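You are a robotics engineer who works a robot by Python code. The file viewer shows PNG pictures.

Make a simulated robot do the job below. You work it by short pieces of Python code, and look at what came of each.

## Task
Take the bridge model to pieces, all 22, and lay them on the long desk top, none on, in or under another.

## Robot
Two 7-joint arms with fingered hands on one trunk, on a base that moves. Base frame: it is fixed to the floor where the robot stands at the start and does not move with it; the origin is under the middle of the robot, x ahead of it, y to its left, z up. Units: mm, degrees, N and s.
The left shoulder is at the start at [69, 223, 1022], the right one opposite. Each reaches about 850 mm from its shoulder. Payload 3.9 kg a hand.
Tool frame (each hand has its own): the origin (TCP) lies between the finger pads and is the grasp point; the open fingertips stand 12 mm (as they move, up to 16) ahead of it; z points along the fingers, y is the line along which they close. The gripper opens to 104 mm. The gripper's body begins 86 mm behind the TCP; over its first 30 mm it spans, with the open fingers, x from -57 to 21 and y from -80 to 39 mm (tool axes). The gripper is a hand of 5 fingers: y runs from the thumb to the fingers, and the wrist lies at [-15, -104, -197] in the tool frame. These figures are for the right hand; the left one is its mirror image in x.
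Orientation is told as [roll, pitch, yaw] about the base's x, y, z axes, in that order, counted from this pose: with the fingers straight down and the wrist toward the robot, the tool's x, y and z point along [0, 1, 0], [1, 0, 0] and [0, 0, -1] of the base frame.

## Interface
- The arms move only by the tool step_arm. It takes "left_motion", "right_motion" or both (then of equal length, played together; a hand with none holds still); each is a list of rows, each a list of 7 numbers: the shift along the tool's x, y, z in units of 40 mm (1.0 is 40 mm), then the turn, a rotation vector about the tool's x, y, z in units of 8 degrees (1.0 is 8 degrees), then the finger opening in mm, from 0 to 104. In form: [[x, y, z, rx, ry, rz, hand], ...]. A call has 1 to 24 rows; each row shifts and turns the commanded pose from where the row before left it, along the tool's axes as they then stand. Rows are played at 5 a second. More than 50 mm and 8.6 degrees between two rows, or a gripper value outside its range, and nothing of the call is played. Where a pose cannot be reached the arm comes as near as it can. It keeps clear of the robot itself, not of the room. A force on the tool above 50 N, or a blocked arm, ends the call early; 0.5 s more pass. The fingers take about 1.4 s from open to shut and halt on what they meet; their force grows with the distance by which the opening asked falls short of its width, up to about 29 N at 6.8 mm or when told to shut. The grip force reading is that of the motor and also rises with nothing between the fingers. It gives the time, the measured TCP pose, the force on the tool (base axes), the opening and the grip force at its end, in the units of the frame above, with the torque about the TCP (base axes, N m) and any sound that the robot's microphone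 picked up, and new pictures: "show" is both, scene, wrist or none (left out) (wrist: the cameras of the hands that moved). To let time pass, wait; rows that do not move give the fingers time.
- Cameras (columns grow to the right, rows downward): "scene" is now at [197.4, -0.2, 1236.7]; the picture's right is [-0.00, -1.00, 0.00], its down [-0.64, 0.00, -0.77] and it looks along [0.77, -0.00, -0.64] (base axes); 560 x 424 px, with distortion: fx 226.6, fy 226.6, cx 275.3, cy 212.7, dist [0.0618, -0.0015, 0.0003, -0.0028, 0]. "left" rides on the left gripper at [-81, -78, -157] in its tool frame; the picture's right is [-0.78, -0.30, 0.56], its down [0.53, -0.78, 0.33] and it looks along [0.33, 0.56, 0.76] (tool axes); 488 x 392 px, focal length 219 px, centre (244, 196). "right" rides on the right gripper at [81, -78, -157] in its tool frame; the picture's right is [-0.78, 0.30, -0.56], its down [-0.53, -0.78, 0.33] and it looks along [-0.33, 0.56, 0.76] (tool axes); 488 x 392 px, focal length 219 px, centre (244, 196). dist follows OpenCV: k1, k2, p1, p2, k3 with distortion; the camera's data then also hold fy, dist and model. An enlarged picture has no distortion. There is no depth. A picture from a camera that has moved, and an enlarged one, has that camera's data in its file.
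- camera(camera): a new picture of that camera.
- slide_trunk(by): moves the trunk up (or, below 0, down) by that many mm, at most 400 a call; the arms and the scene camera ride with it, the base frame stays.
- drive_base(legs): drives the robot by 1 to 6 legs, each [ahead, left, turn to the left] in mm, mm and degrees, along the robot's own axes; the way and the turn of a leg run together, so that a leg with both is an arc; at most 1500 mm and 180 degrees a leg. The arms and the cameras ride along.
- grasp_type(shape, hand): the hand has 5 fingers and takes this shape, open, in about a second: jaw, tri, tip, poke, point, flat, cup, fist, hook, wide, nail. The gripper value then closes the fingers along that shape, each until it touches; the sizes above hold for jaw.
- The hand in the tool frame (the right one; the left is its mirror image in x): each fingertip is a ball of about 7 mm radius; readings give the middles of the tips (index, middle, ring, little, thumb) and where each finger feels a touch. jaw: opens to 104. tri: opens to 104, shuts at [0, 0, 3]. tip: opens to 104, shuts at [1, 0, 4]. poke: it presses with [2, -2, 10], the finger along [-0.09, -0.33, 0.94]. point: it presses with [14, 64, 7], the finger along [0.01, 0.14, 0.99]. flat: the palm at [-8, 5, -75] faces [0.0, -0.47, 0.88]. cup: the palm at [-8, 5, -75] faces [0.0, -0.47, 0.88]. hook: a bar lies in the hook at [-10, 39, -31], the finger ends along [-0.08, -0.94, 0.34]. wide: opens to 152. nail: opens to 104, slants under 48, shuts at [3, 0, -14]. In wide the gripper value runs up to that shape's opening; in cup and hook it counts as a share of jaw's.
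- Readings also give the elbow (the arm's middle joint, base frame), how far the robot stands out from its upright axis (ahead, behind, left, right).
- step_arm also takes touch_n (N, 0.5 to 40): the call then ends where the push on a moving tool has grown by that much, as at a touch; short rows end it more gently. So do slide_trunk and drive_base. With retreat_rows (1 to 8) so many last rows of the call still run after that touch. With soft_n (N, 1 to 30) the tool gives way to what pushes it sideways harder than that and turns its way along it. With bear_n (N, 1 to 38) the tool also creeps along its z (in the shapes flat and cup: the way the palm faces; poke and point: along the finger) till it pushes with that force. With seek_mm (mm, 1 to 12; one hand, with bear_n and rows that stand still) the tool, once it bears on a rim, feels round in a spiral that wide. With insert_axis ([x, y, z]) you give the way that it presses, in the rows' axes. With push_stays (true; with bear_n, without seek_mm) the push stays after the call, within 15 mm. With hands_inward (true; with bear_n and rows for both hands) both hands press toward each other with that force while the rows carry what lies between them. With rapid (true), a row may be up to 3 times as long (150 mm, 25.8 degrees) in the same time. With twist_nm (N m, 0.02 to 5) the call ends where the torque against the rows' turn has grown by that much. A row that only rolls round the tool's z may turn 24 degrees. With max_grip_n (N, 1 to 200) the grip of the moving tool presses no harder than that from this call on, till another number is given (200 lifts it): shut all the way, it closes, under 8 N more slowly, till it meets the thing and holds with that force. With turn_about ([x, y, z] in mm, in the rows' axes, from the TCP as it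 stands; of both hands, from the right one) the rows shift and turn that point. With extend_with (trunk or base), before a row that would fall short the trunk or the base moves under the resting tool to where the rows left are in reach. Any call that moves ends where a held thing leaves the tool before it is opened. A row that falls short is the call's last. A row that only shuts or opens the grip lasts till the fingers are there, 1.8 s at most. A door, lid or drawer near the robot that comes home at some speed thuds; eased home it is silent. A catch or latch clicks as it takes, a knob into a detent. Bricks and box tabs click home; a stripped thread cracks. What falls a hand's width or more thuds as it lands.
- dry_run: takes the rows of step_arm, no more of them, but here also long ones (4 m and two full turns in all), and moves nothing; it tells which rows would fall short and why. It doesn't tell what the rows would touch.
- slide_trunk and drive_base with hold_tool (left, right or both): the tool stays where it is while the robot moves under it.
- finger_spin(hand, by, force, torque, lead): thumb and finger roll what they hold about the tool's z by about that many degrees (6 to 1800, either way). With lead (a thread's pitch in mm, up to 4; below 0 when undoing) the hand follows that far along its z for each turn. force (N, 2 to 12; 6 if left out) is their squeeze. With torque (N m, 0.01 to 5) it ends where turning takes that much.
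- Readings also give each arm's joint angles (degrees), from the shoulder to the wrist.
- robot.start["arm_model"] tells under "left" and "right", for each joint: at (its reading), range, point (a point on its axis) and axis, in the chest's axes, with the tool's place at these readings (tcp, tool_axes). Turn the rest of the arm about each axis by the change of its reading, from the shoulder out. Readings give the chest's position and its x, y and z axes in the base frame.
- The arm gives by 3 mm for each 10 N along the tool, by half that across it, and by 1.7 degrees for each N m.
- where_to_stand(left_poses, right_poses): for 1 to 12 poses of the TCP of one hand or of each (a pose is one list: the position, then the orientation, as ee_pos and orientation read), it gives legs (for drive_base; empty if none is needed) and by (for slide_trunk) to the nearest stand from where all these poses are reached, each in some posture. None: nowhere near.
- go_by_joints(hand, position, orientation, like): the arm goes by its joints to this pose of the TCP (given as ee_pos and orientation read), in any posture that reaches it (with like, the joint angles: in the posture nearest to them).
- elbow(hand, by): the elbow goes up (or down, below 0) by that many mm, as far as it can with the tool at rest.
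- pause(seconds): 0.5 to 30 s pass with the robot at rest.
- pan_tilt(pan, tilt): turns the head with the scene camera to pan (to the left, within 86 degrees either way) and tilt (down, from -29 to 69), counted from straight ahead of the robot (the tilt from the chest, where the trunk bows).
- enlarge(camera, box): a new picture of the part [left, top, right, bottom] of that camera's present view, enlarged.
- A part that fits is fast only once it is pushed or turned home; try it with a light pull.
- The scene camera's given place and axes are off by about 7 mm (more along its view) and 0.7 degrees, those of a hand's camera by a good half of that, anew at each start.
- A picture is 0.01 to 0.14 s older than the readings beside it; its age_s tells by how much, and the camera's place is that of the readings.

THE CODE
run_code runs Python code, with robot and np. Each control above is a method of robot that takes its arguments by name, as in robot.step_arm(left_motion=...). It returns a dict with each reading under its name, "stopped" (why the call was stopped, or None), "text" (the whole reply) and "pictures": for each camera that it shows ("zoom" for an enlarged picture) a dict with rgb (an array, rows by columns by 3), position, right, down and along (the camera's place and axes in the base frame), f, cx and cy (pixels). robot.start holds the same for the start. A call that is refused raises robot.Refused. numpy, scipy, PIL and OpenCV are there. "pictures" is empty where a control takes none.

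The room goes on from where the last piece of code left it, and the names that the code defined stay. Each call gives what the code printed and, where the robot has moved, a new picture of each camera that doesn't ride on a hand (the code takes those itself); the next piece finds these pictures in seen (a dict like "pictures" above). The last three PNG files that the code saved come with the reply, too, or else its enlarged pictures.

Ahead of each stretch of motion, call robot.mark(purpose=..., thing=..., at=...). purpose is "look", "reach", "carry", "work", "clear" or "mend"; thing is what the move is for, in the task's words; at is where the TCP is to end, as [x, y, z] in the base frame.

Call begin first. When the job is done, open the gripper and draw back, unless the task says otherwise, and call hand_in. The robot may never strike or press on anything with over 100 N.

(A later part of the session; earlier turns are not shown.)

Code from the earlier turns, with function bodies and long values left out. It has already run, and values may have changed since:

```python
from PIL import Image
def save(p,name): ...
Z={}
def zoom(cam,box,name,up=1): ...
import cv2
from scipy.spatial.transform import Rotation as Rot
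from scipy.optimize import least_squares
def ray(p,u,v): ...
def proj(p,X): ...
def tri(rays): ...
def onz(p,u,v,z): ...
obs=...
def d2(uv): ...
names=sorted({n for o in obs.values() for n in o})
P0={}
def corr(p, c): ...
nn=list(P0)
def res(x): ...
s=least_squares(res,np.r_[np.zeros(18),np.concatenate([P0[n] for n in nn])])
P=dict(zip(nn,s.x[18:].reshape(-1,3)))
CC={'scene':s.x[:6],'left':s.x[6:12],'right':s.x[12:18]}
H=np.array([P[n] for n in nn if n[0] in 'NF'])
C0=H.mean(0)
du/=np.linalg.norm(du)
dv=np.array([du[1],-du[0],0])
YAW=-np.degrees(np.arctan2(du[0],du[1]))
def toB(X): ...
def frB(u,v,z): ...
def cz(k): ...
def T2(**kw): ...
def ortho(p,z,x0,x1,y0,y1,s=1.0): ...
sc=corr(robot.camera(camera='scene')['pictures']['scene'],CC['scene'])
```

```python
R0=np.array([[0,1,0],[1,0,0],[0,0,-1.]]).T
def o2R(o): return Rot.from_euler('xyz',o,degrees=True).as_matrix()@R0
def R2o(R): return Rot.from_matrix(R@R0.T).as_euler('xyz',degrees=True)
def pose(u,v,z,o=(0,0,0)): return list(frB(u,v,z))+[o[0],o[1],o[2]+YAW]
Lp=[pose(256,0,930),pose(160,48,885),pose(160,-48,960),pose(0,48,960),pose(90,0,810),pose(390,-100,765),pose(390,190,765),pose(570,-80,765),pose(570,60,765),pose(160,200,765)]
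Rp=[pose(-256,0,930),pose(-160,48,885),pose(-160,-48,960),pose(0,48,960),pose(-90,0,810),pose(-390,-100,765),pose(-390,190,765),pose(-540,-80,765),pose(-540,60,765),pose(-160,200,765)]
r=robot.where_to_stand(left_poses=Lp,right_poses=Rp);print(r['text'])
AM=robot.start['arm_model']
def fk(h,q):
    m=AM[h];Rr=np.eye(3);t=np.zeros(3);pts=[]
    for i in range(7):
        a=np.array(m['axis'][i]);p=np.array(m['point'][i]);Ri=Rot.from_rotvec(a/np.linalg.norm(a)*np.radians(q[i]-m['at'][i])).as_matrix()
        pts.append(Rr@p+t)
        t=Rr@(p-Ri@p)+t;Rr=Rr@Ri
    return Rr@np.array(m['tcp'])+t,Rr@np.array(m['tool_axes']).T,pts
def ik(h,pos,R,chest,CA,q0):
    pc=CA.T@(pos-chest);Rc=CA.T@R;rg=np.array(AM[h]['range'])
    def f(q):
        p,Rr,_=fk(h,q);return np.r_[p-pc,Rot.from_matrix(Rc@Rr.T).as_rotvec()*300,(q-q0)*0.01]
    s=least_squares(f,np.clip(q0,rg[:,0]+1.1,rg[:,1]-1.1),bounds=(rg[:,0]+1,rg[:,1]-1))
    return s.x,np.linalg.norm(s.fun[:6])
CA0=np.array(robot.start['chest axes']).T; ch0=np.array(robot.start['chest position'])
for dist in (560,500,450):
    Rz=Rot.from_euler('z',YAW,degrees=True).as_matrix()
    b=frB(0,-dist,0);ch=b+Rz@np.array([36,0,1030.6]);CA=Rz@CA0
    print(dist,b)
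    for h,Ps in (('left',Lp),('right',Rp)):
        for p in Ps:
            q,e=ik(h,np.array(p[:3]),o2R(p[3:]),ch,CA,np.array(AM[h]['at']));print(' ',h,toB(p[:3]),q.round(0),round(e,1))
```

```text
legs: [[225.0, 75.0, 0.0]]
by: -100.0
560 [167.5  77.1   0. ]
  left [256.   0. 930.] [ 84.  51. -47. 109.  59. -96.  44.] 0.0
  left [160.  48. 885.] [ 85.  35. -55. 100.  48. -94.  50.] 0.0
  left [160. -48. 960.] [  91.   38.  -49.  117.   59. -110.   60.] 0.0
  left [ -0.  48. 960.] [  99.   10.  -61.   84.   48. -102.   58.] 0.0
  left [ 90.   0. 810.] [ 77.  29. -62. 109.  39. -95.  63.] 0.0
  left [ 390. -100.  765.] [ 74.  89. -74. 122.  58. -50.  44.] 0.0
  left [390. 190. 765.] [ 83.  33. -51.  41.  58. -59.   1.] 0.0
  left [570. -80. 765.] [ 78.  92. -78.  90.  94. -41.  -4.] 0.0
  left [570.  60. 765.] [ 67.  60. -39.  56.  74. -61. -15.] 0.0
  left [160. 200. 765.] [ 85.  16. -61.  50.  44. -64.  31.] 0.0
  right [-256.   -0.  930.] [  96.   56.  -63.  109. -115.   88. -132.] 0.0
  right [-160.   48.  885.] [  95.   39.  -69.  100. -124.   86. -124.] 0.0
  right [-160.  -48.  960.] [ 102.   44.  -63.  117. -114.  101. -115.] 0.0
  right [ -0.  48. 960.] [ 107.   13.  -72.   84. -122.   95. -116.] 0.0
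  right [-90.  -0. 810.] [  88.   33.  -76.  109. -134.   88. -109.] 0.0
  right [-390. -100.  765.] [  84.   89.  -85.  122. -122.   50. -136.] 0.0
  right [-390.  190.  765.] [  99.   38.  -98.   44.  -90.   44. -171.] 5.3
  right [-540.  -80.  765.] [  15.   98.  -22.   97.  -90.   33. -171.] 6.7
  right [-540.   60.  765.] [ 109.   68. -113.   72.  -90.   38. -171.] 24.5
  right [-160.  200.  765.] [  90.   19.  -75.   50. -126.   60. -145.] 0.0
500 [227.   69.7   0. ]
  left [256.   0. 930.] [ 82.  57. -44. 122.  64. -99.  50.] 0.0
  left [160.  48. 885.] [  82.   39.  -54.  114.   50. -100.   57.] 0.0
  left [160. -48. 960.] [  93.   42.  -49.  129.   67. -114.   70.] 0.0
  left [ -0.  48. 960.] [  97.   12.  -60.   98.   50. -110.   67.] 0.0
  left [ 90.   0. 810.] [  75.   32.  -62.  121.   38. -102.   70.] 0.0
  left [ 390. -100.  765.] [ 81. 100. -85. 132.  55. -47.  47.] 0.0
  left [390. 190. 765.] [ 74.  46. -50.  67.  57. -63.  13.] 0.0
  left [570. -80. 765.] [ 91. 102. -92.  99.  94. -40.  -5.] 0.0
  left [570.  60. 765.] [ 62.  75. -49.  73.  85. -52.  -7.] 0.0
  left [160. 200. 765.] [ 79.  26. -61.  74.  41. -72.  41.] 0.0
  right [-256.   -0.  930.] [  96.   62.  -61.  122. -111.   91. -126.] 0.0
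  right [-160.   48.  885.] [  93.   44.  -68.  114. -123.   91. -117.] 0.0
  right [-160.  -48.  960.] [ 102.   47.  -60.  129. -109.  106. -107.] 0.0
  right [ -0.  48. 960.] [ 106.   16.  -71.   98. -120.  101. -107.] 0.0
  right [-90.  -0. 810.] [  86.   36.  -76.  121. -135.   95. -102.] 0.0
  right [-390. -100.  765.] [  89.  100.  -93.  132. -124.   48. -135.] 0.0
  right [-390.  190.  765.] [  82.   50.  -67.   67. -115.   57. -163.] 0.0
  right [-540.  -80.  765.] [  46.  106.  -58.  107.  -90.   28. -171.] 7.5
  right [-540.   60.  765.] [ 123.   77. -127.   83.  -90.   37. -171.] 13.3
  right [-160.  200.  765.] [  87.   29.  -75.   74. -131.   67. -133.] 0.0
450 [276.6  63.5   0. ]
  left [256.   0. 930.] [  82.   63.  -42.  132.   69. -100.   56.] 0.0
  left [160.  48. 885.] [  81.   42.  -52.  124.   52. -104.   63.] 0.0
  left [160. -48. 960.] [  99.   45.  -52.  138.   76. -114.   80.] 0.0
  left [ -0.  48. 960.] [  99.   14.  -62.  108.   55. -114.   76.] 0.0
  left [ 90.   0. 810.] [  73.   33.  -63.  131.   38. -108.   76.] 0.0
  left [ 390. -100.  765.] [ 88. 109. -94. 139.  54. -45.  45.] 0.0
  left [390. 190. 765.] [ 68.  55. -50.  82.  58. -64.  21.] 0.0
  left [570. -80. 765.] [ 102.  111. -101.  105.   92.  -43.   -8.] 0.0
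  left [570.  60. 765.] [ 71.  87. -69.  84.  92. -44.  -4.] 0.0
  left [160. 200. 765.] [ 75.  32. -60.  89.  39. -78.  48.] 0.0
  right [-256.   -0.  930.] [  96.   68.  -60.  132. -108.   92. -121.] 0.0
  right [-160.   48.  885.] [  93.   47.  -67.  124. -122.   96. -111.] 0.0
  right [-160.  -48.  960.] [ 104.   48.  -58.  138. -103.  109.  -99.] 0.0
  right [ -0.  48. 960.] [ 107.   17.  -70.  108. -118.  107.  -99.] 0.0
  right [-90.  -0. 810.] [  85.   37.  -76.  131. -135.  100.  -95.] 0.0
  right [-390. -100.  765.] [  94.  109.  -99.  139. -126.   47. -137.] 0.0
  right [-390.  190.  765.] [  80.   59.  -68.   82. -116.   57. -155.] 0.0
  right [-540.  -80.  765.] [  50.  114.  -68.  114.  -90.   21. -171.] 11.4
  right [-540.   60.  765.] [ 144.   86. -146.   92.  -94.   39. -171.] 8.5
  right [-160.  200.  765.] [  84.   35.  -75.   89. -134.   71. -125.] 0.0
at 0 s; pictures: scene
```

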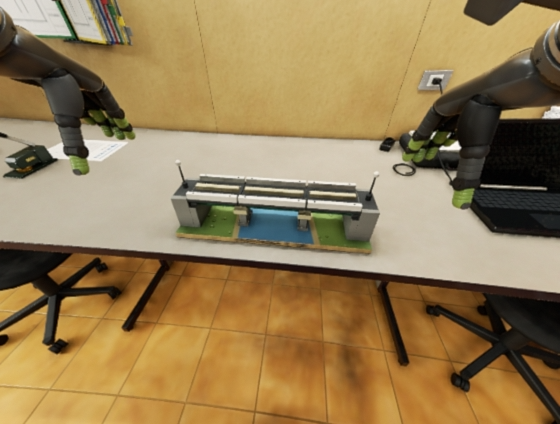

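```python
pl=zoom('left',[408,300,488,392],'Lb',1);pr=zoom('right',[0,290,90,392],'Rb',1)
l=robot.camera(camera='left')['pictures']['left'];rr=robot.camera(camera='right')['pictures']['right']
for z in (0,150,300,450,600,750):
    print(z,onz(l,459,362,z),onz(l,485,336,z),onz(rr,62,352,z),onz(rr,20,311,z))
```

```text
0 [191.4 155.7   0. ] [240.6  33.3   0. ] [ 179.4 -185.5    0. ] [258.9  21.4   0. ]
150 [222.7 158.  150. ] [266.1  50.3 150. ] [ 204.9 -178.3  150. ] [274.7   3.5 150. ]
300 [254.1 160.2 300. ] [291.5  67.2 300. ] [ 230.3 -171.2  300. ] [290.5 -14.4 300. ]
450 [285.4 162.5 450. ] [317.   84.2 450. ] [ 255.7 -164.   450. ] [306.3 -32.2 450. ]
600 [316.8 164.7 600. ] [342.4 101.1 600. ] [ 281.1 -156.8  600. ] [322.1 -50.1 600. ]
750 [348.2 167.  750. ] [367.9 118.1 750. ] [ 306.5 -149.7  750. ] [337.9 -68.  750. ]
at 0 s; pictures: Lb.png, Rb.png
```

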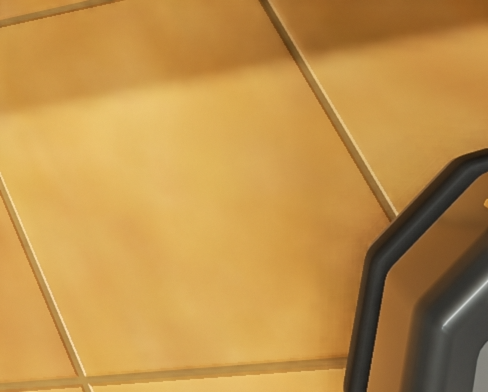

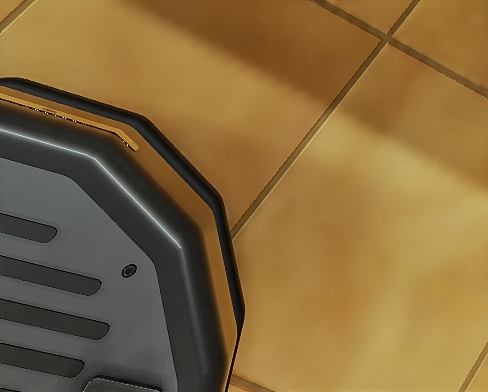

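```python
robot.mark(purpose='reach',thing='bridge model',at=[785,260,1093])
r=robot.drive_base(legs=[[225,87,-7.3]]);print(r['text'])
robot.mark(purpose='look',thing='bridge model',at=r['left_ee_pos'])
r=robot.pan_tilt(pan=0,tilt=42);S=r
print(r['text'])
```

```text
time: 2.5
left_ee_pos: [789.8, 261.6, 1093.3]
left_orientation: [0.0, 0.2, -7.0]
left_wrist_force: [-0.6, 0.6, 0.6]
left_ft_torque: [0.0, -0.03, 0.02]
left_opening: 104.0
left_finger_force: 0.0
left_shape: jaw
left_fingertips: [[-5.9, 58.1, 3.0], [11.3, 59.1, 3.5], [28.5, 60.2, 0.5], [43.4, 57.0, -19.0], [0.3, -59.7, 1.9]]
left_joint angles: [106.8, 42.3, -42.5, 97.1, 67.7, -115.3, 39.8]
left_elbow: [602.5, 464.0, 1058.4]
right_ee_pos: [670.8, -190.1, 1082.3]
right_orientation: [0.1, 0.1, -7.1]
right_wrist_force: [0.0, 0.4, -0.5]
right_ft_torque: [0.02, -0.02, -0.02]
right_opening: 103.7
right_finger_force: 0.0
right_shape: jaw
right_fingertips: [[6.3, 58.2, 3.3], [-11.1, 59.4, 4.2], [-28.4, 59.6, 0.1], [-42.9, 57.7, -18.5], [0.0, -58.7, 2.1]]
right_joint angles: [115.8, 46.2, -54.1, 111.0, -98.8, 112.8, -122.0]
right_elbow: [468.9, -408.5, 1092.0]
trunk travel left (down, up): [-150.0, 241.0]
robot x, y, heading: [232.8, 74.7, -7.0]
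stands out: [606.0, 432.0, 515.0, 526.0]
chest position: [264.7, 69.9, 1029.4]
chest axes: [[0.9706, -0.1213, -0.2079], [0.124, 0.9923, -0.0001], [0.2063, -0.0257, 0.9782]]
head pan, tilt: [-0.2, 27.4]
time: 3.6
left_ee_pos: [790.1, 261.6, 1093.1]
left_orientation: [0.0, 0.2, -7.0]
left_wrist_force: [0.7, 0.3, 0.0]
left_ft_torque: [0.0, 0.03, -0.03]
left_opening: 104.0
left_finger_force: 0.0
left_shape: jaw
left_fingertips: [[-5.9, 58.1, 3.0], [11.3, 59.1, 3.5], [28.5, 60.2, 0.5], [43.4, 57.0, -19.0], [0.3, -59.7, 1.9]]
left_joint angles: [106.8, 42.3, -42.5, 97.1, 67.7, -115.3, 39.8]
left_elbow: [602.5, 464.0, 1058.4]
right_ee_pos: [671.1, -190.3, 1082.1]
right_orientation: [0.0, 0.2, -7.2]
right_wrist_force: [0.1, -0.4, -0.2]
right_ft_torque: [0.03, 0.0, 0.04]
right_opening: 103.7
right_finger_force: 0.0
right_shape: jaw
right_fingertips: [[6.3, 58.2, 3.3], [-11.1, 59.4, 4.2], [-28.4, 59.6, 0.1], [-42.9, 57.7, -18.5], [0.0, -58.7, 2.1]]
right_joint angles: [115.7, 46.2, -54.1, 111.0, -98.9, 112.7, -122.0]
right_elbow: [468.9, -408.5, 1092.0]
trunk travel left (down, up): [-150.0, 241.0]
robot x, y, heading: [232.7, 74.6, -7.0]
stands out: [606.0, 432.0, 515.0, 526.0]
chest position: [264.7, 69.9, 1029.4]
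chest axes: [[0.9706, -0.1213, -0.208], [0.124, 0.9923, -0.0001], [0.2064, -0.0257, 0.9781]]
head pan, tilt: [0.0, 42.0]
at 4 s; pictures: scene
```

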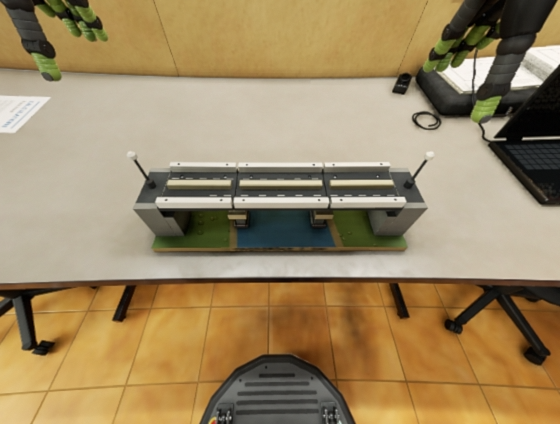

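```python
def getp(cam): return corr(robot.camera(camera=cam)['pictures'][cam],CC[cam])
def zat(cam,X,half,raw=False):
    p=getp(cam);u,v=proj(p,X);h,w=p['rgb'].shape[:2]
    hy=half*h/w
    u=np.clip(u,half,w-half);v=np.clip(v,hy,h-hy)
    z=robot.enlarge(camera=cam,box=[int(u-half),int(v-hy),int(u+half),int(v+hy)])['pictures']['zoom']
    return z if raw else corr(z,CC[cam])
def blob(p,uv,rad=14):
    g=cv2.cvtColor(p['rgb'],cv2.COLOR_RGB2GRAY).astype(float)
    u,v=int(round(uv[0])),int(round(uv[1]))
    if not(rad<u<g.shape[1]-rad and rad<v<g.shape[0]-rad): return None
    w=g[v-rad:v+rad+1,u-rad:u+rad+1]
    th=np.percentile(w,90)*0.68
    n,lab,st,ce=cv2.connectedComponentsWithStats((w<th).astype(np.uint8))
    best=None
    for i in range(1,n):
        x,y,ww,hh,a=st[i]
        if x==0 or y==0 or x+ww==w.shape[1] or y+hh==w.shape[0] or a<6: continue
        d=np.hypot(*(ce[i]-rad))
        if best is None or d<best[0]: best=(d,ce[i]+[u-rad,v-rad])
    return None if best is None else best[1]
HN=[n for n in nn if n[0] in 'NF']
OB=[]  # cam, raw pic, name, uv
for k,o in obs.items():
    cam={'S':'scene','L':'left','R':'right'}[k[0]]
    for n,uv in o.items():
        if n in HN:
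            b=blob(Z[k],d2(uv),10)
            OB.append((cam,Z[k],n,np.array(d2(uv)) if b is None else b,0))
for cam in ('scene','left','right'):
    p=getp(cam)
    for n in HN:
        u,v=proj(p,P[n]);h,w=p['rgb'].shape[:2]
        if 10<u<w-10 and 10<v<h-10:
            z=zat(cam,P[n],55,True);pu=proj(corr(z,CC[cam]),P[n]);b=blob(z,pu,22)
            print(cam,n,pu,None if b is None else b-pu)
            if b is not None: OB.append((cam,z,n,b,1))
save(zat('scene',frB(250,0,910),48),'a.png');save(zat('scene',frB(-250,0,910),48),'b.png')
Image.fromarray(np.hstack([getp('left')['rgb'],getp('right')['rgb']])).save('c.png')
```

```text
scene F1 [278.7 212.7] [ 3.7 -1.9]
scene F2 [279.6 211.3] [ 2.7 -2.1]
scene F3 [279.8 211.3] [ 2.3 -2.2]
scene F4 [282.9 210.5] [ 1.6 -1.8]
scene F5 [282.4 210.4] [ 0.9 -1.7]
scene F6 [289.1 213.7] [ 0.4 -1.1]
scene N1 [275.  212.3] [ 3.5 -2.5]
scene N2 [278.  211.9] [ 3.5 -2.2]
scene N3 [281.7 212.2] [ 2.8 -2.6]
scene N4 [285.2 213.8] [ 1.3 -2.3]
scene N5 [287.6 213.2] [ 0.9 -2.2]
scene N6 [287.1 211.6] [-0.3 -1.6]
left F1 [246.8 198.5] [ 1.3 -1.8]
left F2 [244.4 198.4] [-0.6 -2.7]
left F3 [275.3 197.5] [-1.9 -2.5]
left N1 [248.1 198.8] [ 1. -1.]
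left N2 [393.  199.3] [ 0.9 -2.3]
right F3 [ 87.7 199.5] [  2.8 -10.2]
right F4 [246.5 198.3] [ 2.7 -9.4]
right F5 [245.4 198.3] [ 2.3 -9.1]
right F6 [246.4 198. ] [ 1.7 -8.2]
right N4 [245.7 199.4] [  2.3 -12.2]
right N5 [246.2 197.4] [  2.6 -11.7]
right N6 [248.1 197.4] [ 2.  -9.7]
at 4 s; pictures: a.png, b.png, c.png
```

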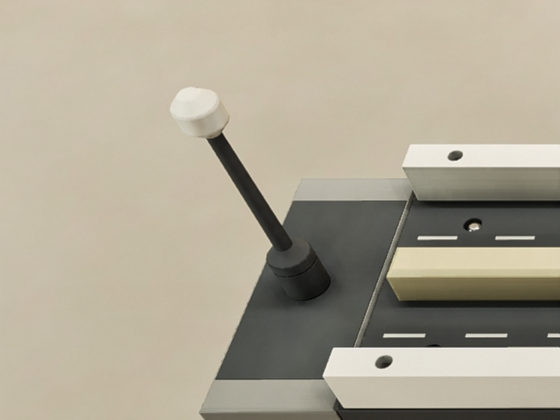

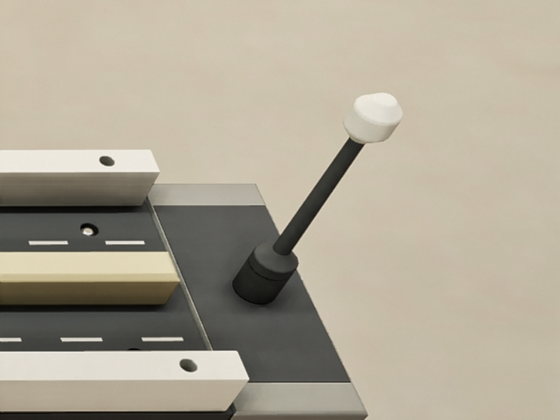

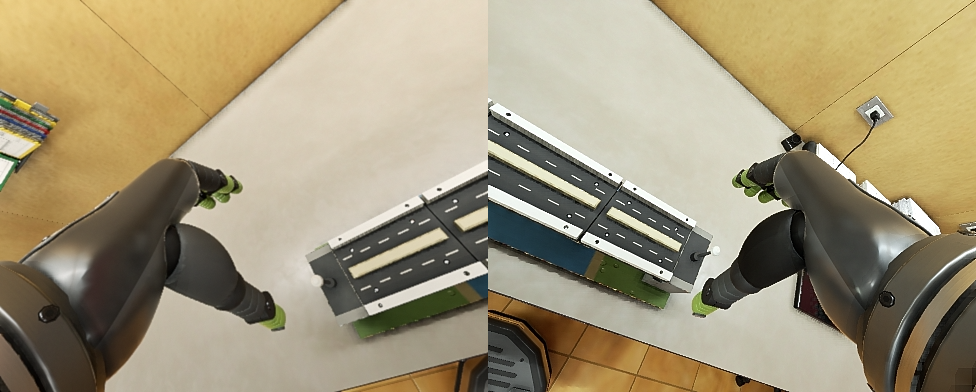

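```python
CAMS=['scene','left','right']
def bundle(OB,verbose=True):
    views=sorted({(o[0],o[4]) for o in OB})
    def res(x):
        C=dict(zip(CAMS,x[:18].reshape(3,6)));PP=dict(zip(HN,x[18:54].reshape(-1,3)));V=dict(zip(views,x[54:].reshape(-1,6)))
        r=[]
        for cam,z,n,uv,v in OB:
            r+=list((proj(corr(z,C[cam]+V[(cam,v)]),PP[n])-uv)/0.6)
        r+=list(C['scene']/[4,4,6,.4,.4,.4])+list(C['left']/[2.5,2.5,3,.3,.3,.3])+list(C['right']/[2.5,2.5,3,.3,.3,.3])
        for v in V.values(): r+=list(v/[.4,.4,.4,.07,.07,.07])
        zs=np.array([PP[n][2] for n in HN]); r+=list((zs-zs.mean())/0.2)
        return np.array(r)
    s=least_squares(res,np.r_[np.concatenate([CC[c] for c in CAMS]),np.concatenate([P[n] for n in HN]),np.zeros(6*len(views))])
    print(s.cost,len(s.fun));print(np.round(s.x[:18].reshape(3,6),2).tolist());print(np.round(s.x[54:].reshape(-1,6),2).tolist())
    cov=np.linalg.inv(s.jac.T@s.jac);print('sd',np.sqrt(np.diag(cov))[18:21])
    return dict(zip(CAMS,s.x[:18].reshape(3,6))),dict(zip(HN,s.x[18:54].reshape(-1,3)))
CC,PH=bundle(OB)
P.update(PH)
def setframe():
    global C0,du,dv,YAW,ZP
    H=np.array([P[n] for n in HN]); C0=H.mean(0);ZP=C0[2]
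    du=(P['N1']-P['N6']+P['F1']-P['F6']); du[2]=0; du/=np.linalg.norm(du)
    dv=np.array([du[1],-du[0],0]); YAW=-np.degrees(np.arctan2(du[0],du[1])); C0[2]=0
    print(C0,YAW,ZP)
setframe()
for n in HN: print(n,toB(P[n]))
for n in names:
    if n not in HN and n in P:
        X,e=tri([ray(cz(k),*d2(o[n])) for k,o in obs.items() if n in o]);print(n,toB(X),e)
a=zat('left',frB(256,0,920),40);b=zat('right',frB(-256,0,920),40)
Image.fromarray(np.hstack([a['rgb'],b['rgb']])).save('a.png')
```

```text
11.405445702184313 190
[[-8.0, -2.38, -4.19, -0.31, 0.33, 0.11], [0.23, -1.99, 3.21, -0.01, 0.08, -0.27], [1.79, 3.66, -1.35, 0.29, 0.08, 0.01]]
[[0.19, -0.0, 0.02, -0.02, 0.03, -0.02], [-0.18, -0.05, 0.04, 0.02, -0.03, 0.01], [0.08, -0.27, -0.12, 0.07, 0.0, 0.03], [-0.03, 0.37, 0.1, -0.05, 0.0, -0.03], [0.08, -0.01, -0.08, 0.0, 0.02, 0.02], [-0.16, -0.01, 0.06, -0.01, -0.01, -0.02]]
sd [2.  2.  1.8]
[725.8   6.4   0. ] -7.016826218288664 888.0546589198774
F1 [212.1  48.1 888.1]
F2 [112.3  48.  888.1]
F3 [ 70.9  47.8 888.1]
F4 [-70.8  47.8 888.1]
F5 [-112.3   47.9  888.1]
F6 [-212.1   48.   888.1]
N1 [212.1 -47.9 888.1]
N2 [112.3 -47.9 888. ]
N3 [ 70.8 -48.  888. ]
N4 [-70.8 -48.  888. ]
N5 [-112.3  -47.9  888. ]
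N6 [-212.2  -47.8  888.1]
BLt [278.4 -84.2 767.4] [0.6, 0.6]
BRb [-279.5  -85.9  751.6] [0.5, 0.5]
BRt [-279.   -84.9  767.1] [0.8, 0.8]
LL [257.9   0.6 949.1] [0.3, 0.3]
LR [-257.6   -0.8  949.7] [0.2, 0.2]
aLb [215.1 -53.4 767.3] [0.2, 0.2]
aLo [278.1 -52.7 868.3] [0.0, 0.0]
aRb [-215.5  -53.9  767.2] [0.2, 0.2]
aRo [-276.8  -55.4  871.2] [0.5, 0.5]
cL [ 71.5 -49.4 841.9] [0.6, 0.4, 0.6]
cL2 [108.4 -47.3 837.7] [0.5, 0.7, 1.0]
cR [-71.6 -48.7 840.7] [0.8, 0.8]
pL [ 74.3 -34.8 767.9] [0.6, 0.6]
pR [-75.  -34.5 767. ] [0.6, 0.6]
at 4 s; pictures: a.png
```

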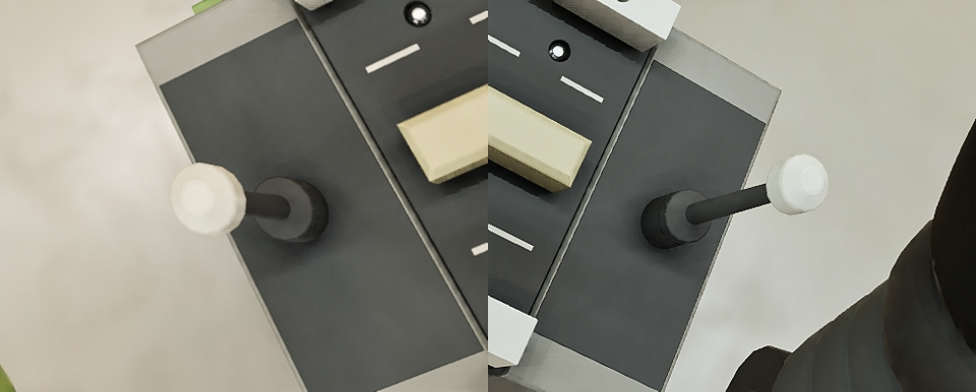

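```python
from scipy.spatial.transform import Slerp
def upd(r):
    global S
    if 'left_ee_pos' in r: S=r
    return r
def cur(h): return np.array(S[h+'_ee_pos'],float),o2R(S[h+'_orientation'])
def RB(roll=0,pitch=0,yaw=0): return o2R([roll,pitch,yaw+YAW])
OPEN={'left':104.,'right':104.}
def W(u,v,z,o=None,R=None,vel=230,rad=30): return dict(p=frB(u,v,z),R=RB() if R is None else R,o=o,vel=vel,rad=rad)
def plan(h,wps,start=None,acc=600,wmax=38):
    p0,Rs=cur(h) if start is None else start
    pts=[p0]+[w['p'] for w in wps];Rl=[Rs]+[w['R'] for w in wps];ol=[OPEN[h]]
    for w in wps: ol.append(ol[-1] if w['o'] is None else w['o'])
    n=len(wps);L=[max(np.linalg.norm(pts[i+1]-pts[i]),1e-3) for i in range(n)]
    rin=[0]*(n+1)
    for i in range(1,n): rin[i]=min(wps[i-1]['rad'],L[i-1]*(0.95 if i==1 else .5),L[i]*(0.95 if i==n-1 else .5))
    if n==2: pass
    D=[];T=[]
    for i in range(n):
        a=rin[i]/L[i];b=1-rin[i+1]/L[i]
        for t in np.linspace(a,b,max(3,int((b-a)*L[i])+2))[:-1]: D.append(pts[i]+(pts[i+1]-pts[i])*t);T.append(i+t)
        if i<n-1 and rin[i+1]>0:
            A=pts[i]+(pts[i+1]-pts[i])*b;c=rin[i+1]/L[i+1];Cc=pts[i+1]+(pts[i+2]-pts[i+1])*c
            for t in np.linspace(0,1,max(4,int(2*rin[i+1])))[:-1]:
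                D.append((1-t)**2*A+2*t*(1-t)*pts[i+1]+t*t*Cc);T.append((1-t)**2*(i+b)+2*t*(1-t)*(i+1)+t*t*(i+1+c))
    D.append(pts[-1]);T.append(n);D=np.array(D);T=np.clip(np.array(T),0,n)
    sl=Slerp(np.arange(n+1),Rot.from_matrix(Rl));RR=sl(T)
    ds=np.linalg.norm(np.diff(D,axis=0),axis=1);da=np.degrees((RR[:-1].inv()*RR[1:]).magnitude())
    ds=np.maximum(np.maximum(ds,da*1.0),1e-4)
    vm=np.array([wps[min(int(t),n-1)]['vel'] for t in T],float)
    vm[:-1]=np.minimum(vm[:-1],wmax*ds/np.maximum(da,1e-9))
    v=vm.copy();v[0]=min(v[0],15);v[-1]=min(v[-1],10)
    for i in range(1,len(v)): v[i]=min(v[i],np.sqrt(v[i-1]**2+2*acc*ds[i-1]))
    for i in range(len(v)-2,-1,-1): v[i]=min(v[i],np.sqrt(v[i+1]**2+2*acc*ds[i]))
    tt=np.r_[0,np.cumsum(2*ds/(v[:-1]+v[1:]))];N=max(1,int(np.ceil(tt[-1]/0.2)))
    ts=np.linspace(0,tt[-1],N+1)[1:]
    Ps=np.stack([np.interp(ts,tt,D[:,k]) for k in range(3)],1);Ts=np.interp(ts,tt,T)
    Os=np.interp(Ts,np.arange(n+1),ol);Rm=sl(np.clip(Ts,0,n)).as_matrix()
    rows=[];pp,Rp=p0,Rs
    for p,R,o in zip(Ps,Rm,Os):
        rows.append(list(Rp.T@(p-pp)/40)+list(np.degrees(Rot.from_matrix(Rp.T@R).as_rotvec())/8)+[float(o)]);pp,Rp=p,R
    return [[float(x) for x in r] for r in rows]
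def rep(h,r=None):
    r=r or S
    f=np.array(r[h+'_wrist_force'])
    print(h,'t',r['time'],'B',toB(r[h+'_ee_pos']),'o',np.array(r[h+'_orientation'])-[0,0,YAW],'F(u,v,z)',np.array([f@du,f@dv,f[2]]),'open',r[h+'_opening'],'grip',r[h+'_finger_force'],'STOP:'+str(r['stopped']) if r['stopped'] else '',{k:v for k,v in r.items() if ('sound' in k or 'touch' in k or 'mean' in k or 'heard' in k)})
def play(h,rows,**kw):
    for i in range(0,len(rows),24):
        r=upd(robot.step_arm(**{h+'_motion':rows[i:i+24]},**kw))
        OPEN[h]=rows[min(i+23,len(rows)-1)][6]
        if r['stopped']: break
    rep(h,r);return r
def go(h,wps,check=True,**kw):
    rows=plan(h,wps)
    if check:
        t=robot.dry_run(**{h+'_motion':rows[:24]})
        if DRYOK is None: print('DRY',t['text'],list(t.keys()))
        elif DRYOK not in t['text']: print('DRY',t['text']);raise RuntimeError('dry run')
    return play(h,rows,**kw)
DRYOK=None
def mark(purpose,thing,B): robot.mark(purpose=purpose,thing=thing,at=[float(x) for x in frB(*B)])
mark('reach','lamp post (bridge piece)',(258,0,952))
r=upd(robot.grasp_type(shape='tri',hand='left'));print(r['left_fingertips'],r['left_opening'])
rows=plan('left',[W(258,0,990,o=42)]);print(np.array(rows));print(robot.dry_run(left_motion=rows))
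```

```text
[[-9.1, 57.9, 2.3], [8.7, 59.2, 3.7], [25.2, -7.1, -50.8], [36.9, -9.1, -56.0], [-0.7, -58.6, 2.4]] 102.4
[[-0.  -0.1  0.2 -0.   0.   0.  98.1]
 [-0.  -0.2  0.6 -0.   0.   0.  83. ]
 [-0.  -0.3  0.9 -0.   0.   0.  62.1]
 [-0.  -0.2  0.6 -0.   0.   0.  47.5]
 [-0.  -0.1  0.2 -0.   0.   0.  42. ]]
{'stopped': None, 'text': 'every row is in reach\nleft fingertips at the last pose, as now bent (base frame): [[813.0, 246.0, 987.0], [816.0, 264.0, 986.0], [751.0, 288.0, 1041.0], [752.0, 300.0, 1046.0], [697.0, 269.0, 988.0]]', 'every row is in reach': '', 'left fingertips at the last pose, as now bent (base frame)': [[813.0, 246.0, 987.0], [816.0, 264.0, 986.0], [751.0, 288.0, 1041.0], [752.0, 300.0, 1046.0], [697.0, 269.0, 988.0]], 'pictures': {}}
at 5 s; pictures: scene
```

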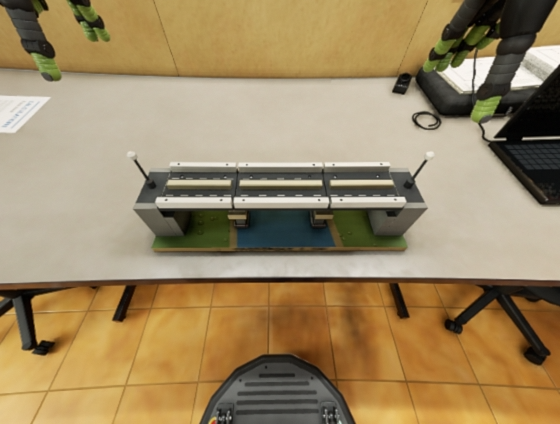

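```python
DRYOK='every row is in reach'
r=go('left',[W(258,0,985,o=42)]);print(r['text'])
def addobs(cam,tag,which=None,half=55,show=True):
    p=getp(cam);out=[]
    for n in which or HN:
        u,v=proj(p,P[n]);h,w=p['rgb'].shape[:2]
        if 10<u<w-10 and 10<v<h-10 and (P[n]-p['position'])@p['along']>0:
            z=zat(cam,P[n],half,True);pu=proj(corr(z,CC[cam]),P[n]);b=blob(z,pu,30)
            if show: print(cam,n,pu,None if b is None else b-pu)
            if b is not None and np.linalg.norm(b-pu)<20: out.append((cam,z,n,b,tag))
    return out
ob=addobs('left',2)
def draw(p,pts,name=None,up=1,col=(255,0,0)):
    im=cv2.resize(p['rgb'],None,fx=up,fy=up,interpolation=cv2.INTER_CUBIC).copy()
    for X in pts:
        u,v=(proj(p,X)+.5)*up-.5
        if abs(u)<1e4 and abs(v)<1e4: cv2.drawMarker(im,(int(round(u)),int(round(v))),col,cv2.MARKER_CROSS,9,1)
    if name: Image.fromarray(im).save(name)
    return im
def tips(h):
    p,R=cur(h);return [p+R@np.array(t) for t in S[h+'_fingertips']]
draw(zat('left',frB(258,0,965),80),tips('left')+[frB(258,0,949),frB(258,0,870)],'a.png',2)
draw(zat('scene',frB(258,0,950),60),tips('left')+[frB(258,0,949),frB(258,0,870)],'b.png',2);
```

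```text
left t 6.6 B [257.6  -0.3 983.1] o [0.  0.2 0. ] F(u,v,z) [ 0.3 -0.3 -0.5] open 40.0 grip 0.0  {}
time: 6.6
left_ee_pos: [756.9, 262.1, 983.1]
left_orientation: [0.0, 0.2, -7.0]
left_wrist_force: [-0.3, 0.3, -0.5]
left_ft_torque: [0.01, 0.0, 0.02]
left_opening: 40.0
left_finger_force: 0.0
left_shape: tri
left_fingertips: [[-9.2, 27.7, 3.3], [9.4, 27.8, 4.3], [25.9, -7.5, -55.1], [36.3, -7.7, -61.8], [-0.5, -29.0, 3.2]]
left_joint angles: [98.5, 57.0, -53.0, 117.2, 72.2, -100.6, 51.6]
left_elbow: [552.0, 526.2, 1021.1]
right_ee_pos: [671.1, -190.1, 1082.2]
right_orientation: [0.0, 0.1, -7.1]
right_wrist_force: [-0.1, 0.4, 0.5]
right_ft_torque: [-0.01, 0.02, 0.0]
right_opening: 103.7
right_finger_force: 0.0
right_shape: jaw
right_fingertips: [[6.3, 58.2, 3.3], [-11.1, 59.4, 4.2], [-28.4, 59.6, 0.1], [-42.9, 57.7, -18.5], [0.0, -58.7, 2.1]]
right_joint angles: [115.7, 46.2, -54.1, 111.0, -98.9, 112.7, -122.0]
right_elbow: [468.9, -408.5, 1092.0]
left joints allow a turn about the tool's z of: [190.0, -140.0]
trunk travel left (down, up): [-150.0, 241.0]
robot x, y, heading: [232.8, 74.6, -7.0]
stands out: [561.0, 432.0, 567.0, 526.0]
chest position: [264.3, 70.1, 1029.6]
chest axes: [[0.9707, -0.1213, -0.2073], [0.124, 0.9923, -0.0002], [0.2058, -0.0255, 0.9783]]
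head pan, tilt: [0.0, 42.0]
left F1 [247.8 197.4] [-0.5  1. ]
left F2 [245.9 197.8] [-1.3  2.2]
left F3 [245.7 197.9] [-2.2  2.7]
left N1 [244.6 196.9] [-2.6 -0.2]
left N2 [356.3 198.4] [-2.6  0.6]
at 7 s; pictures: scene, a.png, b.png
```

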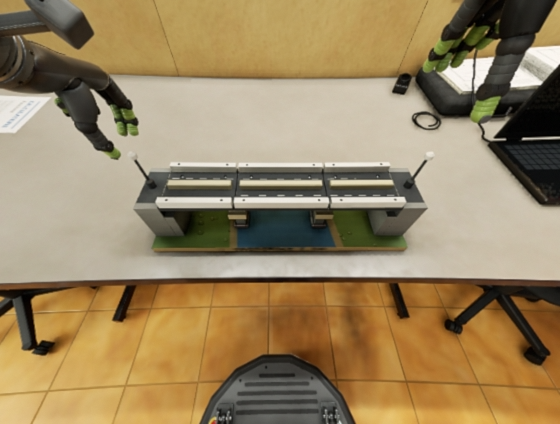

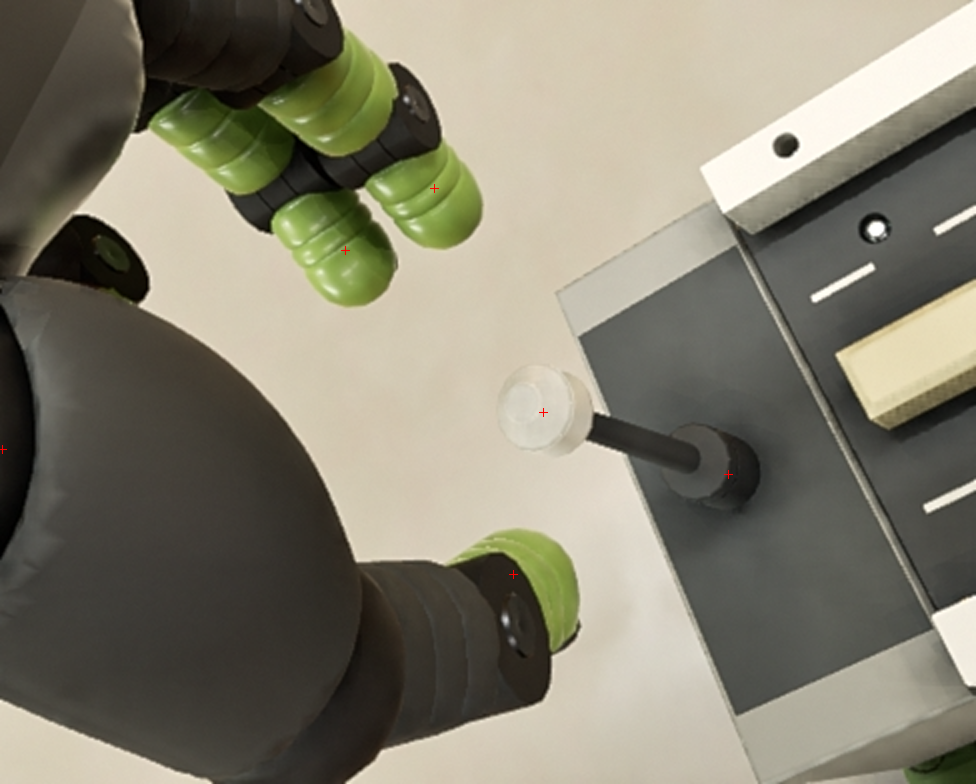

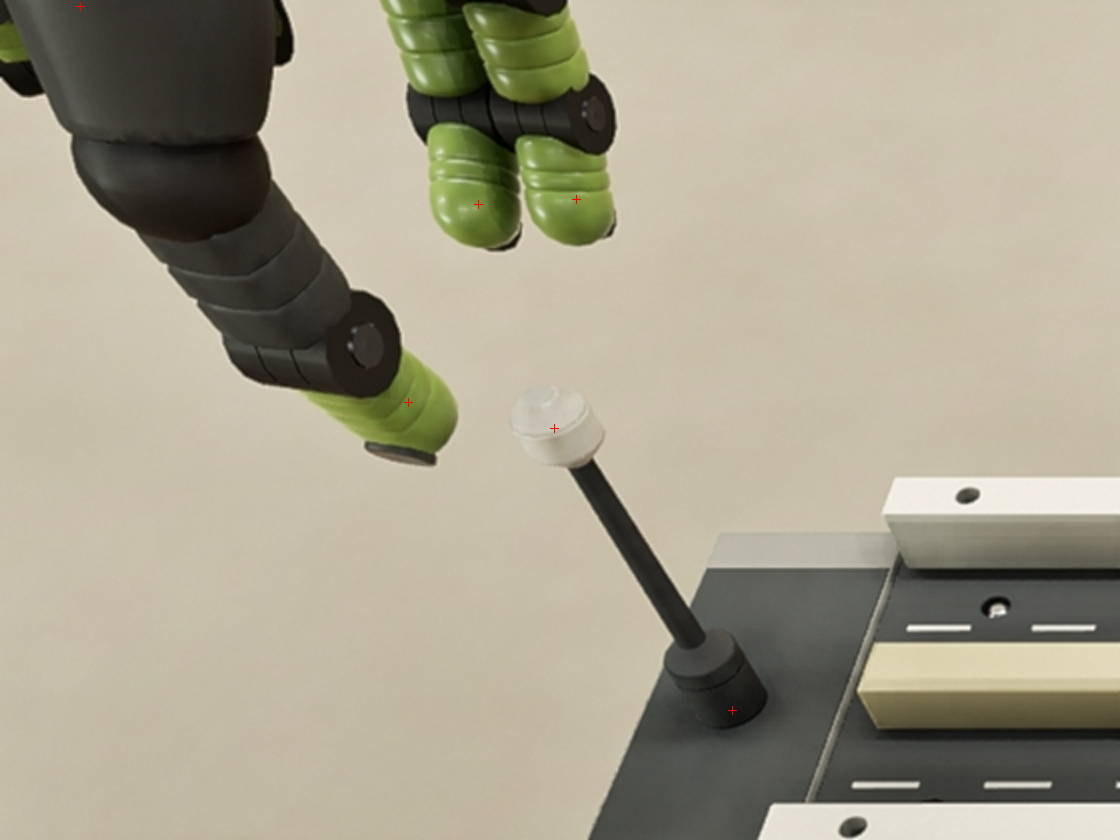

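```python
OB+=ob
r=go('left',[W(258,0,951.5,o=34,vel=100)])
def close(h,n=10,rows=1):
    r=play(h,[[0,0,0,0,0,0,0]]*rows,max_grip_n=n);print(r[h+'_fingertips']);return r
r=close('left',10);print(r['text'])
draw(zat('left',frB(258,0,940),80),tips('left'),'a.png',2);
```

```text
left t 7.7 B [258.1   0.2 953.6] o [ 0.  -0.4 -0.1] F(u,v,z) [ 0.6  0.1 -0.9] open 32.2 grip 0.1  {}
left t 9.2 B [256.3   0.1 952.3] o [-0.1 -0.2 -0.1] F(u,v,z) [ 0.2  2.  -1. ] open 6.1 grip 8.2  {'left_mean force': [0.86, -0.06, 0.27], 'left_touch': [[-4.1, 6.5, 4.2], [4.8, 8.0, 3.8], None, None, [1.7, -4.8, 3.2]], 'right_mean force': [0.25, 0.02, -0.16]}
[[-8.6, 9.1, 3.9], [8.1, 10.5, 4.0], [25.0, -7.0, -57.8], [35.8, -8.3, -63.8], [-0.1, -9.4, 2.9]]
time: 9.2
left_ee_pos: [757.2, 260.8, 952.3]
left_orientation: [-0.1, -0.2, -7.1]
left_wrist_force: [2.0, 0.0, -1.0]
left_mean force: [0.86, -0.06, 0.27]
left_ft_torque: [0.01, -0.03, -0.01]
left_opening: 6.1
left_finger_force: 8.2
left_shape: tri
left_fingertips: [[-8.6, 9.1, 3.9], [8.1, 10.5, 4.0], [25.0, -7.0, -57.8], [35.8, -8.3, -63.8], [-0.1, -9.4, 2.9]]
left_touch: [[-4.1, 6.5, 4.2], [4.8, 8.0, 3.8], -, -, [1.7, -4.8, 3.2]]
left_joint angles: [93.9, 59.1, -53.9, 120.4, 69.0, -96.6, 52.9]
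left_elbow: [542.2, 536.8, 1007.8]
right_ee_pos: [669.9, -189.2, 1082.8]
right_orientation: [0.1, 0.3, -7.1]
right_wrist_force: [0.4, 0.3, -0.4]
right_mean force: [0.25, 0.02, -0.16]
right_ft_torque: [0.01, 0.02, -0.02]
right_opening: 103.7
right_finger_force: 0.1
right_shape: jaw
right_fingertips: [[6.3, 58.2, 3.3], [-11.1, 59.4, 4.2], [-28.4, 59.6, 0.1], [-42.9, 57.7, -18.5], [0.0, -58.7, 2.1]]
right_joint angles: [115.7, 46.2, -54.1, 111.0, -98.9, 112.7, -122.0]
right_elbow: [468.9, -408.5, 1092.0]
left joints allow a turn about the tool's z of: [200.0, -140.0]
trunk travel left (down, up): [-150.0, 241.0]
robot x, y, heading: [232.8, 74.6, -7.0]
stands out: [549.0, 432.0, 573.0, 526.0]
chest position: [264.9, 70.1, 1029.6]
chest axes: [[0.9706, -0.1214, -0.2079], [0.124, 0.9923, -0.0004], [0.2063, -0.0254, 0.9782]]
head pan, tilt: [0.0, 42.0]
at 9 s; pictures: scene, a.png
```

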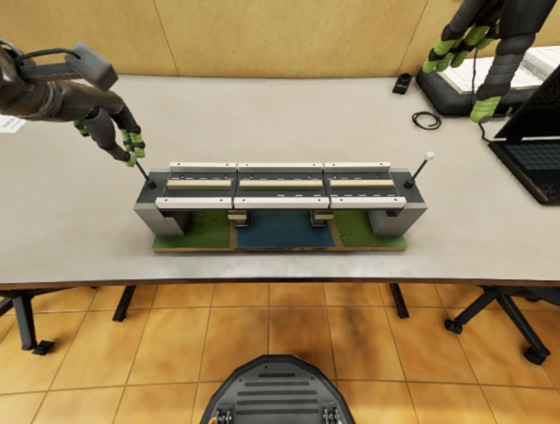

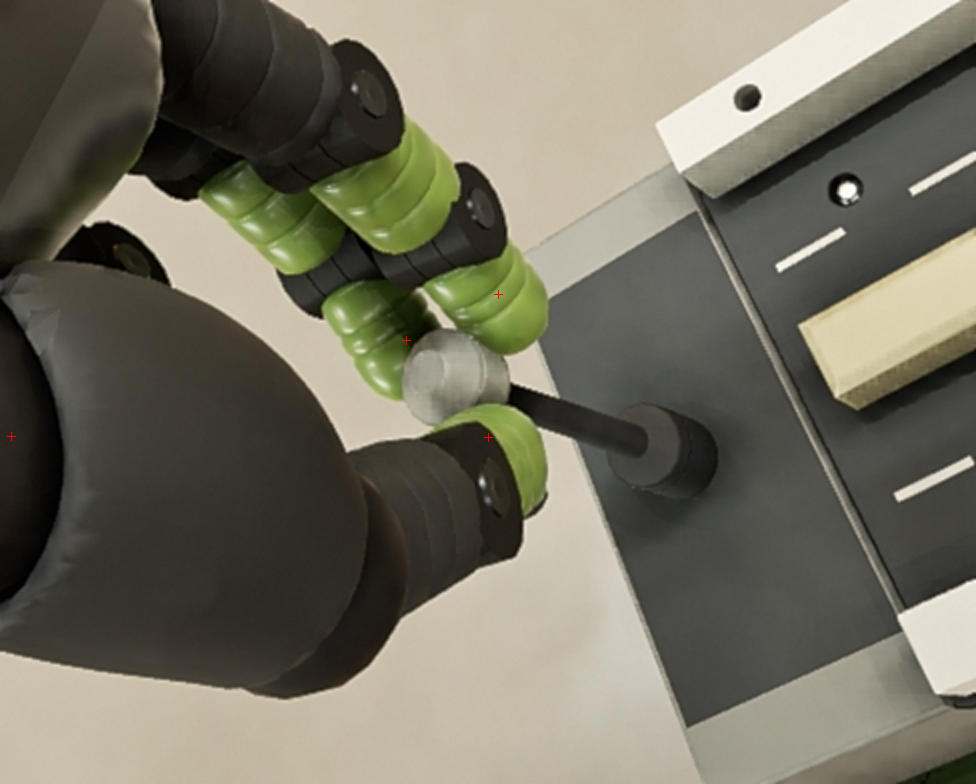

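```python
def here(h): return toB(S[h+'_ee_pos'])
def up(h,d,vel=40,**kw):
    b=here(h);return go(h,[W(b[0],b[1],b[2]+d,R=cur(h)[1],vel=vel)],**kw)
mark('carry','lamp post (bridge piece)',(330,230,835))
r=up('left',32,touch_n=8)
draw(zat('left',frB(258,0,930),80),[],'a.png',2);draw(zat('scene',frB(258,0,920),48),[],'b.png',2);
```

```text
left t 10.9 B [257.9  -1.8 984.7] o [-0.1 -0.2 -0.1] F(u,v,z) [-0.3 -0.1 -0.2] open 5.1 grip 10.4  {'left_touch': [[-4.9, 5.5, 4.2], [6.1, 6.6, 4.2], None, None, [0.9, -5.3, 2.9]], 'heard': 'pop'}
at 11 s; pictures: scene, a.png, b.png
```

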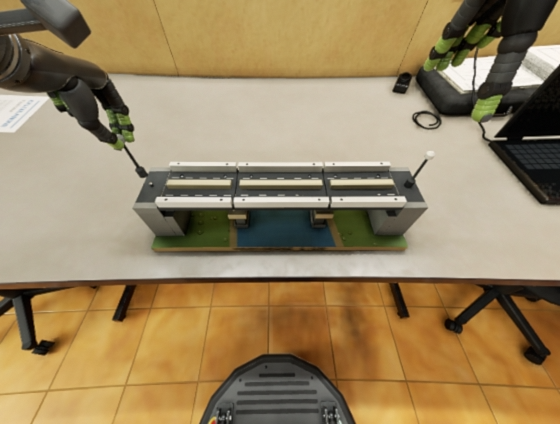

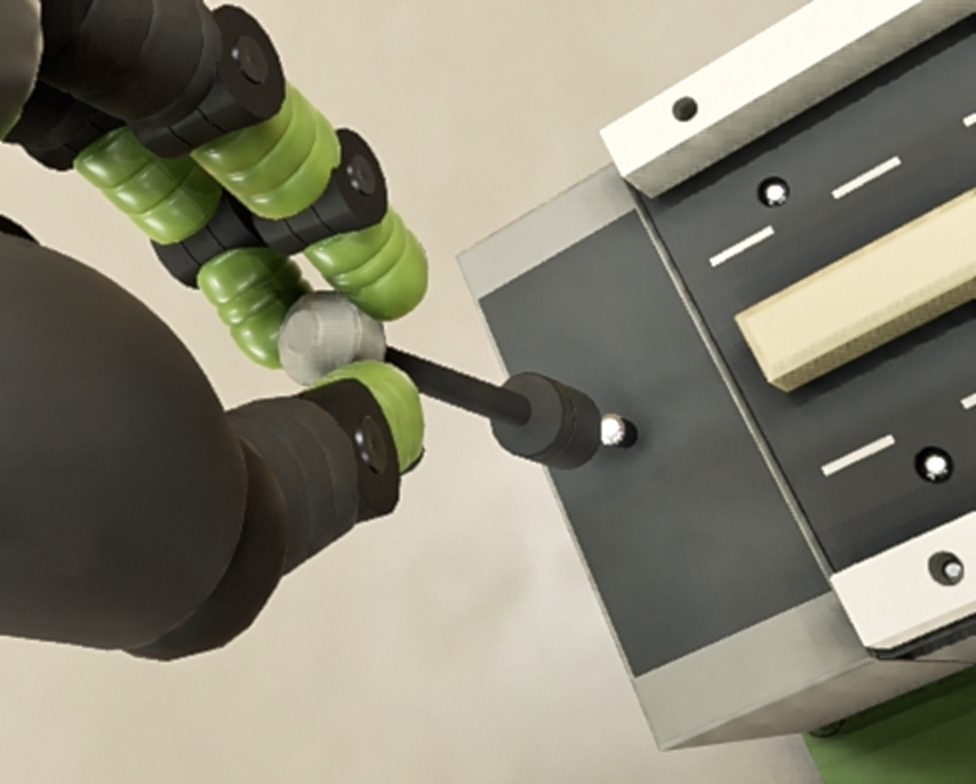

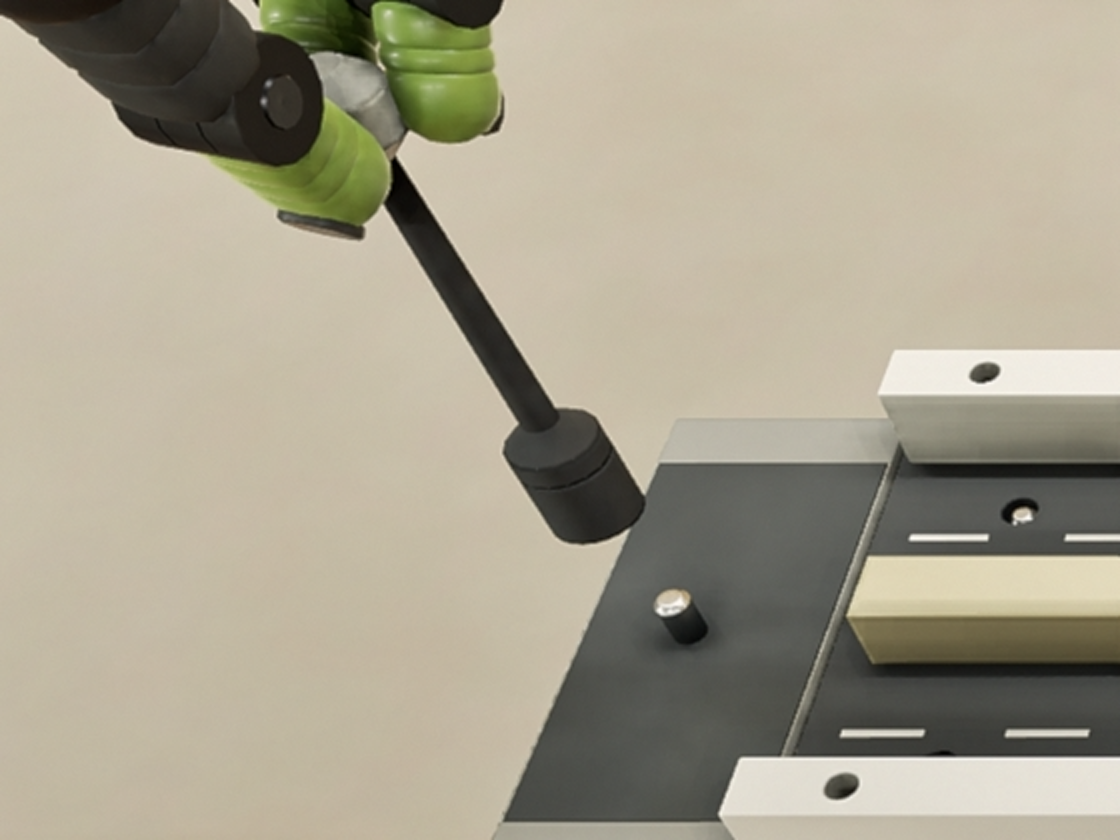

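```python
a=zat('left',frB(258,0,930),80);b=zat('scene',frB(258,0,920),48)
def T3(*prs):
    X,e=tri([ray(p,*d2(uv)) for p,uv in prs]);return toB(X),e
print('stem bottom',T3((a,(518,410)),(b,(542,424))))
print('head',T3((a,(331,337)),(b,(357,103))))
print('pin top',T3((a,(613,429)),(b,(673,602))))
print('pin bot',T3((a,(626,434)),(b,(688,630))))
print(here('left'))
```

```text
stem bottom (array([257.9,  -2. , 923.1]), [0.4, 0.4])
head (array([257.5,   0.2, 982.1]), [0.2, 0.2])
pin top (array([256.9,   0.5, 879.2]), [0.4, 0.4])
pin bot (array([257. ,   0.3, 872.4]), [0.6, 0.6])
[257.9  -1.8 984.7]
at 11 s; pictures: 123_zoom.png, 125_zoom.png
```

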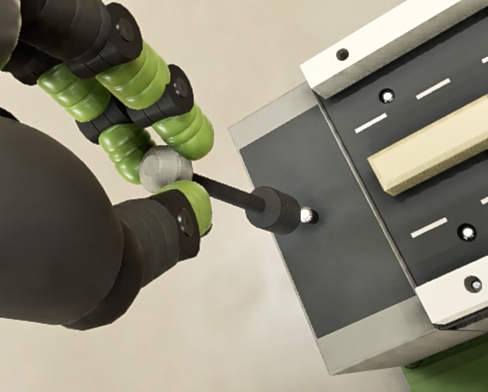

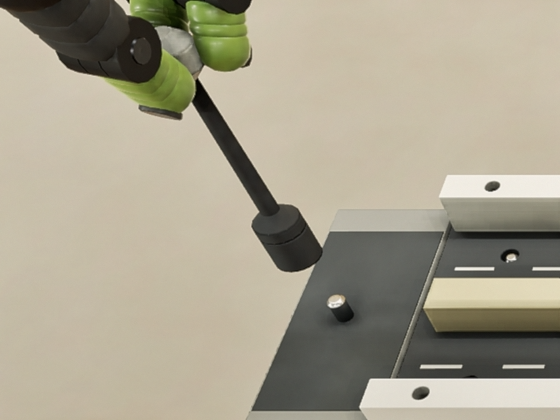

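```python
ZD=751.5
Rl=RB(pitch=-2)
r=go('left',[W(300,130,985,R=Rl,rad=70),W(345,235,900,R=Rl,rad=40),W(345,235,843,R=Rl,vel=120)])
def touch(h,d=16,step=1.6,n=2.5):
    R=cur(h)[1];s=R.T@np.array([0,0,-step])/40
    return play(h,[[float(s[0]),float(s[1]),float(s[2]),0,0,0,OPEN[h]]]*int(round(d/step)),touch_n=n)
r=touch('left',16)
draw(zat('left',frB(345,235,790),80),[frB(345,235,ZD)],'a.png',2);draw(zat('scene',frB(345,235,800),48),[frB(345,235,ZD)],'b.png',2);
```

```text
left t 13.4 B [344.  236.8 843.9] o [ 0.4 -2.2 -0.2] F(u,v,z) [-0.1  0.2  0.4] open 6.1 grip 9.6  {'left_touch': [[-5.0, 7.0, 3.7], [5.4, 7.0, 2.8], None, None, [1.8, -5.0, 2.2]]}
left t 15.9 B [346.5 236.3 830. ] o [ 0.4 -2.3 -0.2] F(u,v,z) [-0.4  0.1  2.3] open 5.4 grip 10.1  {'left_touch': [[-3.7, 7.0, 4.4], [6.8, 6.7, 3.7], None, None, [1.0, -4.9, 3.5]]}
at 16 s; pictures: scene, a.png, b.png
```

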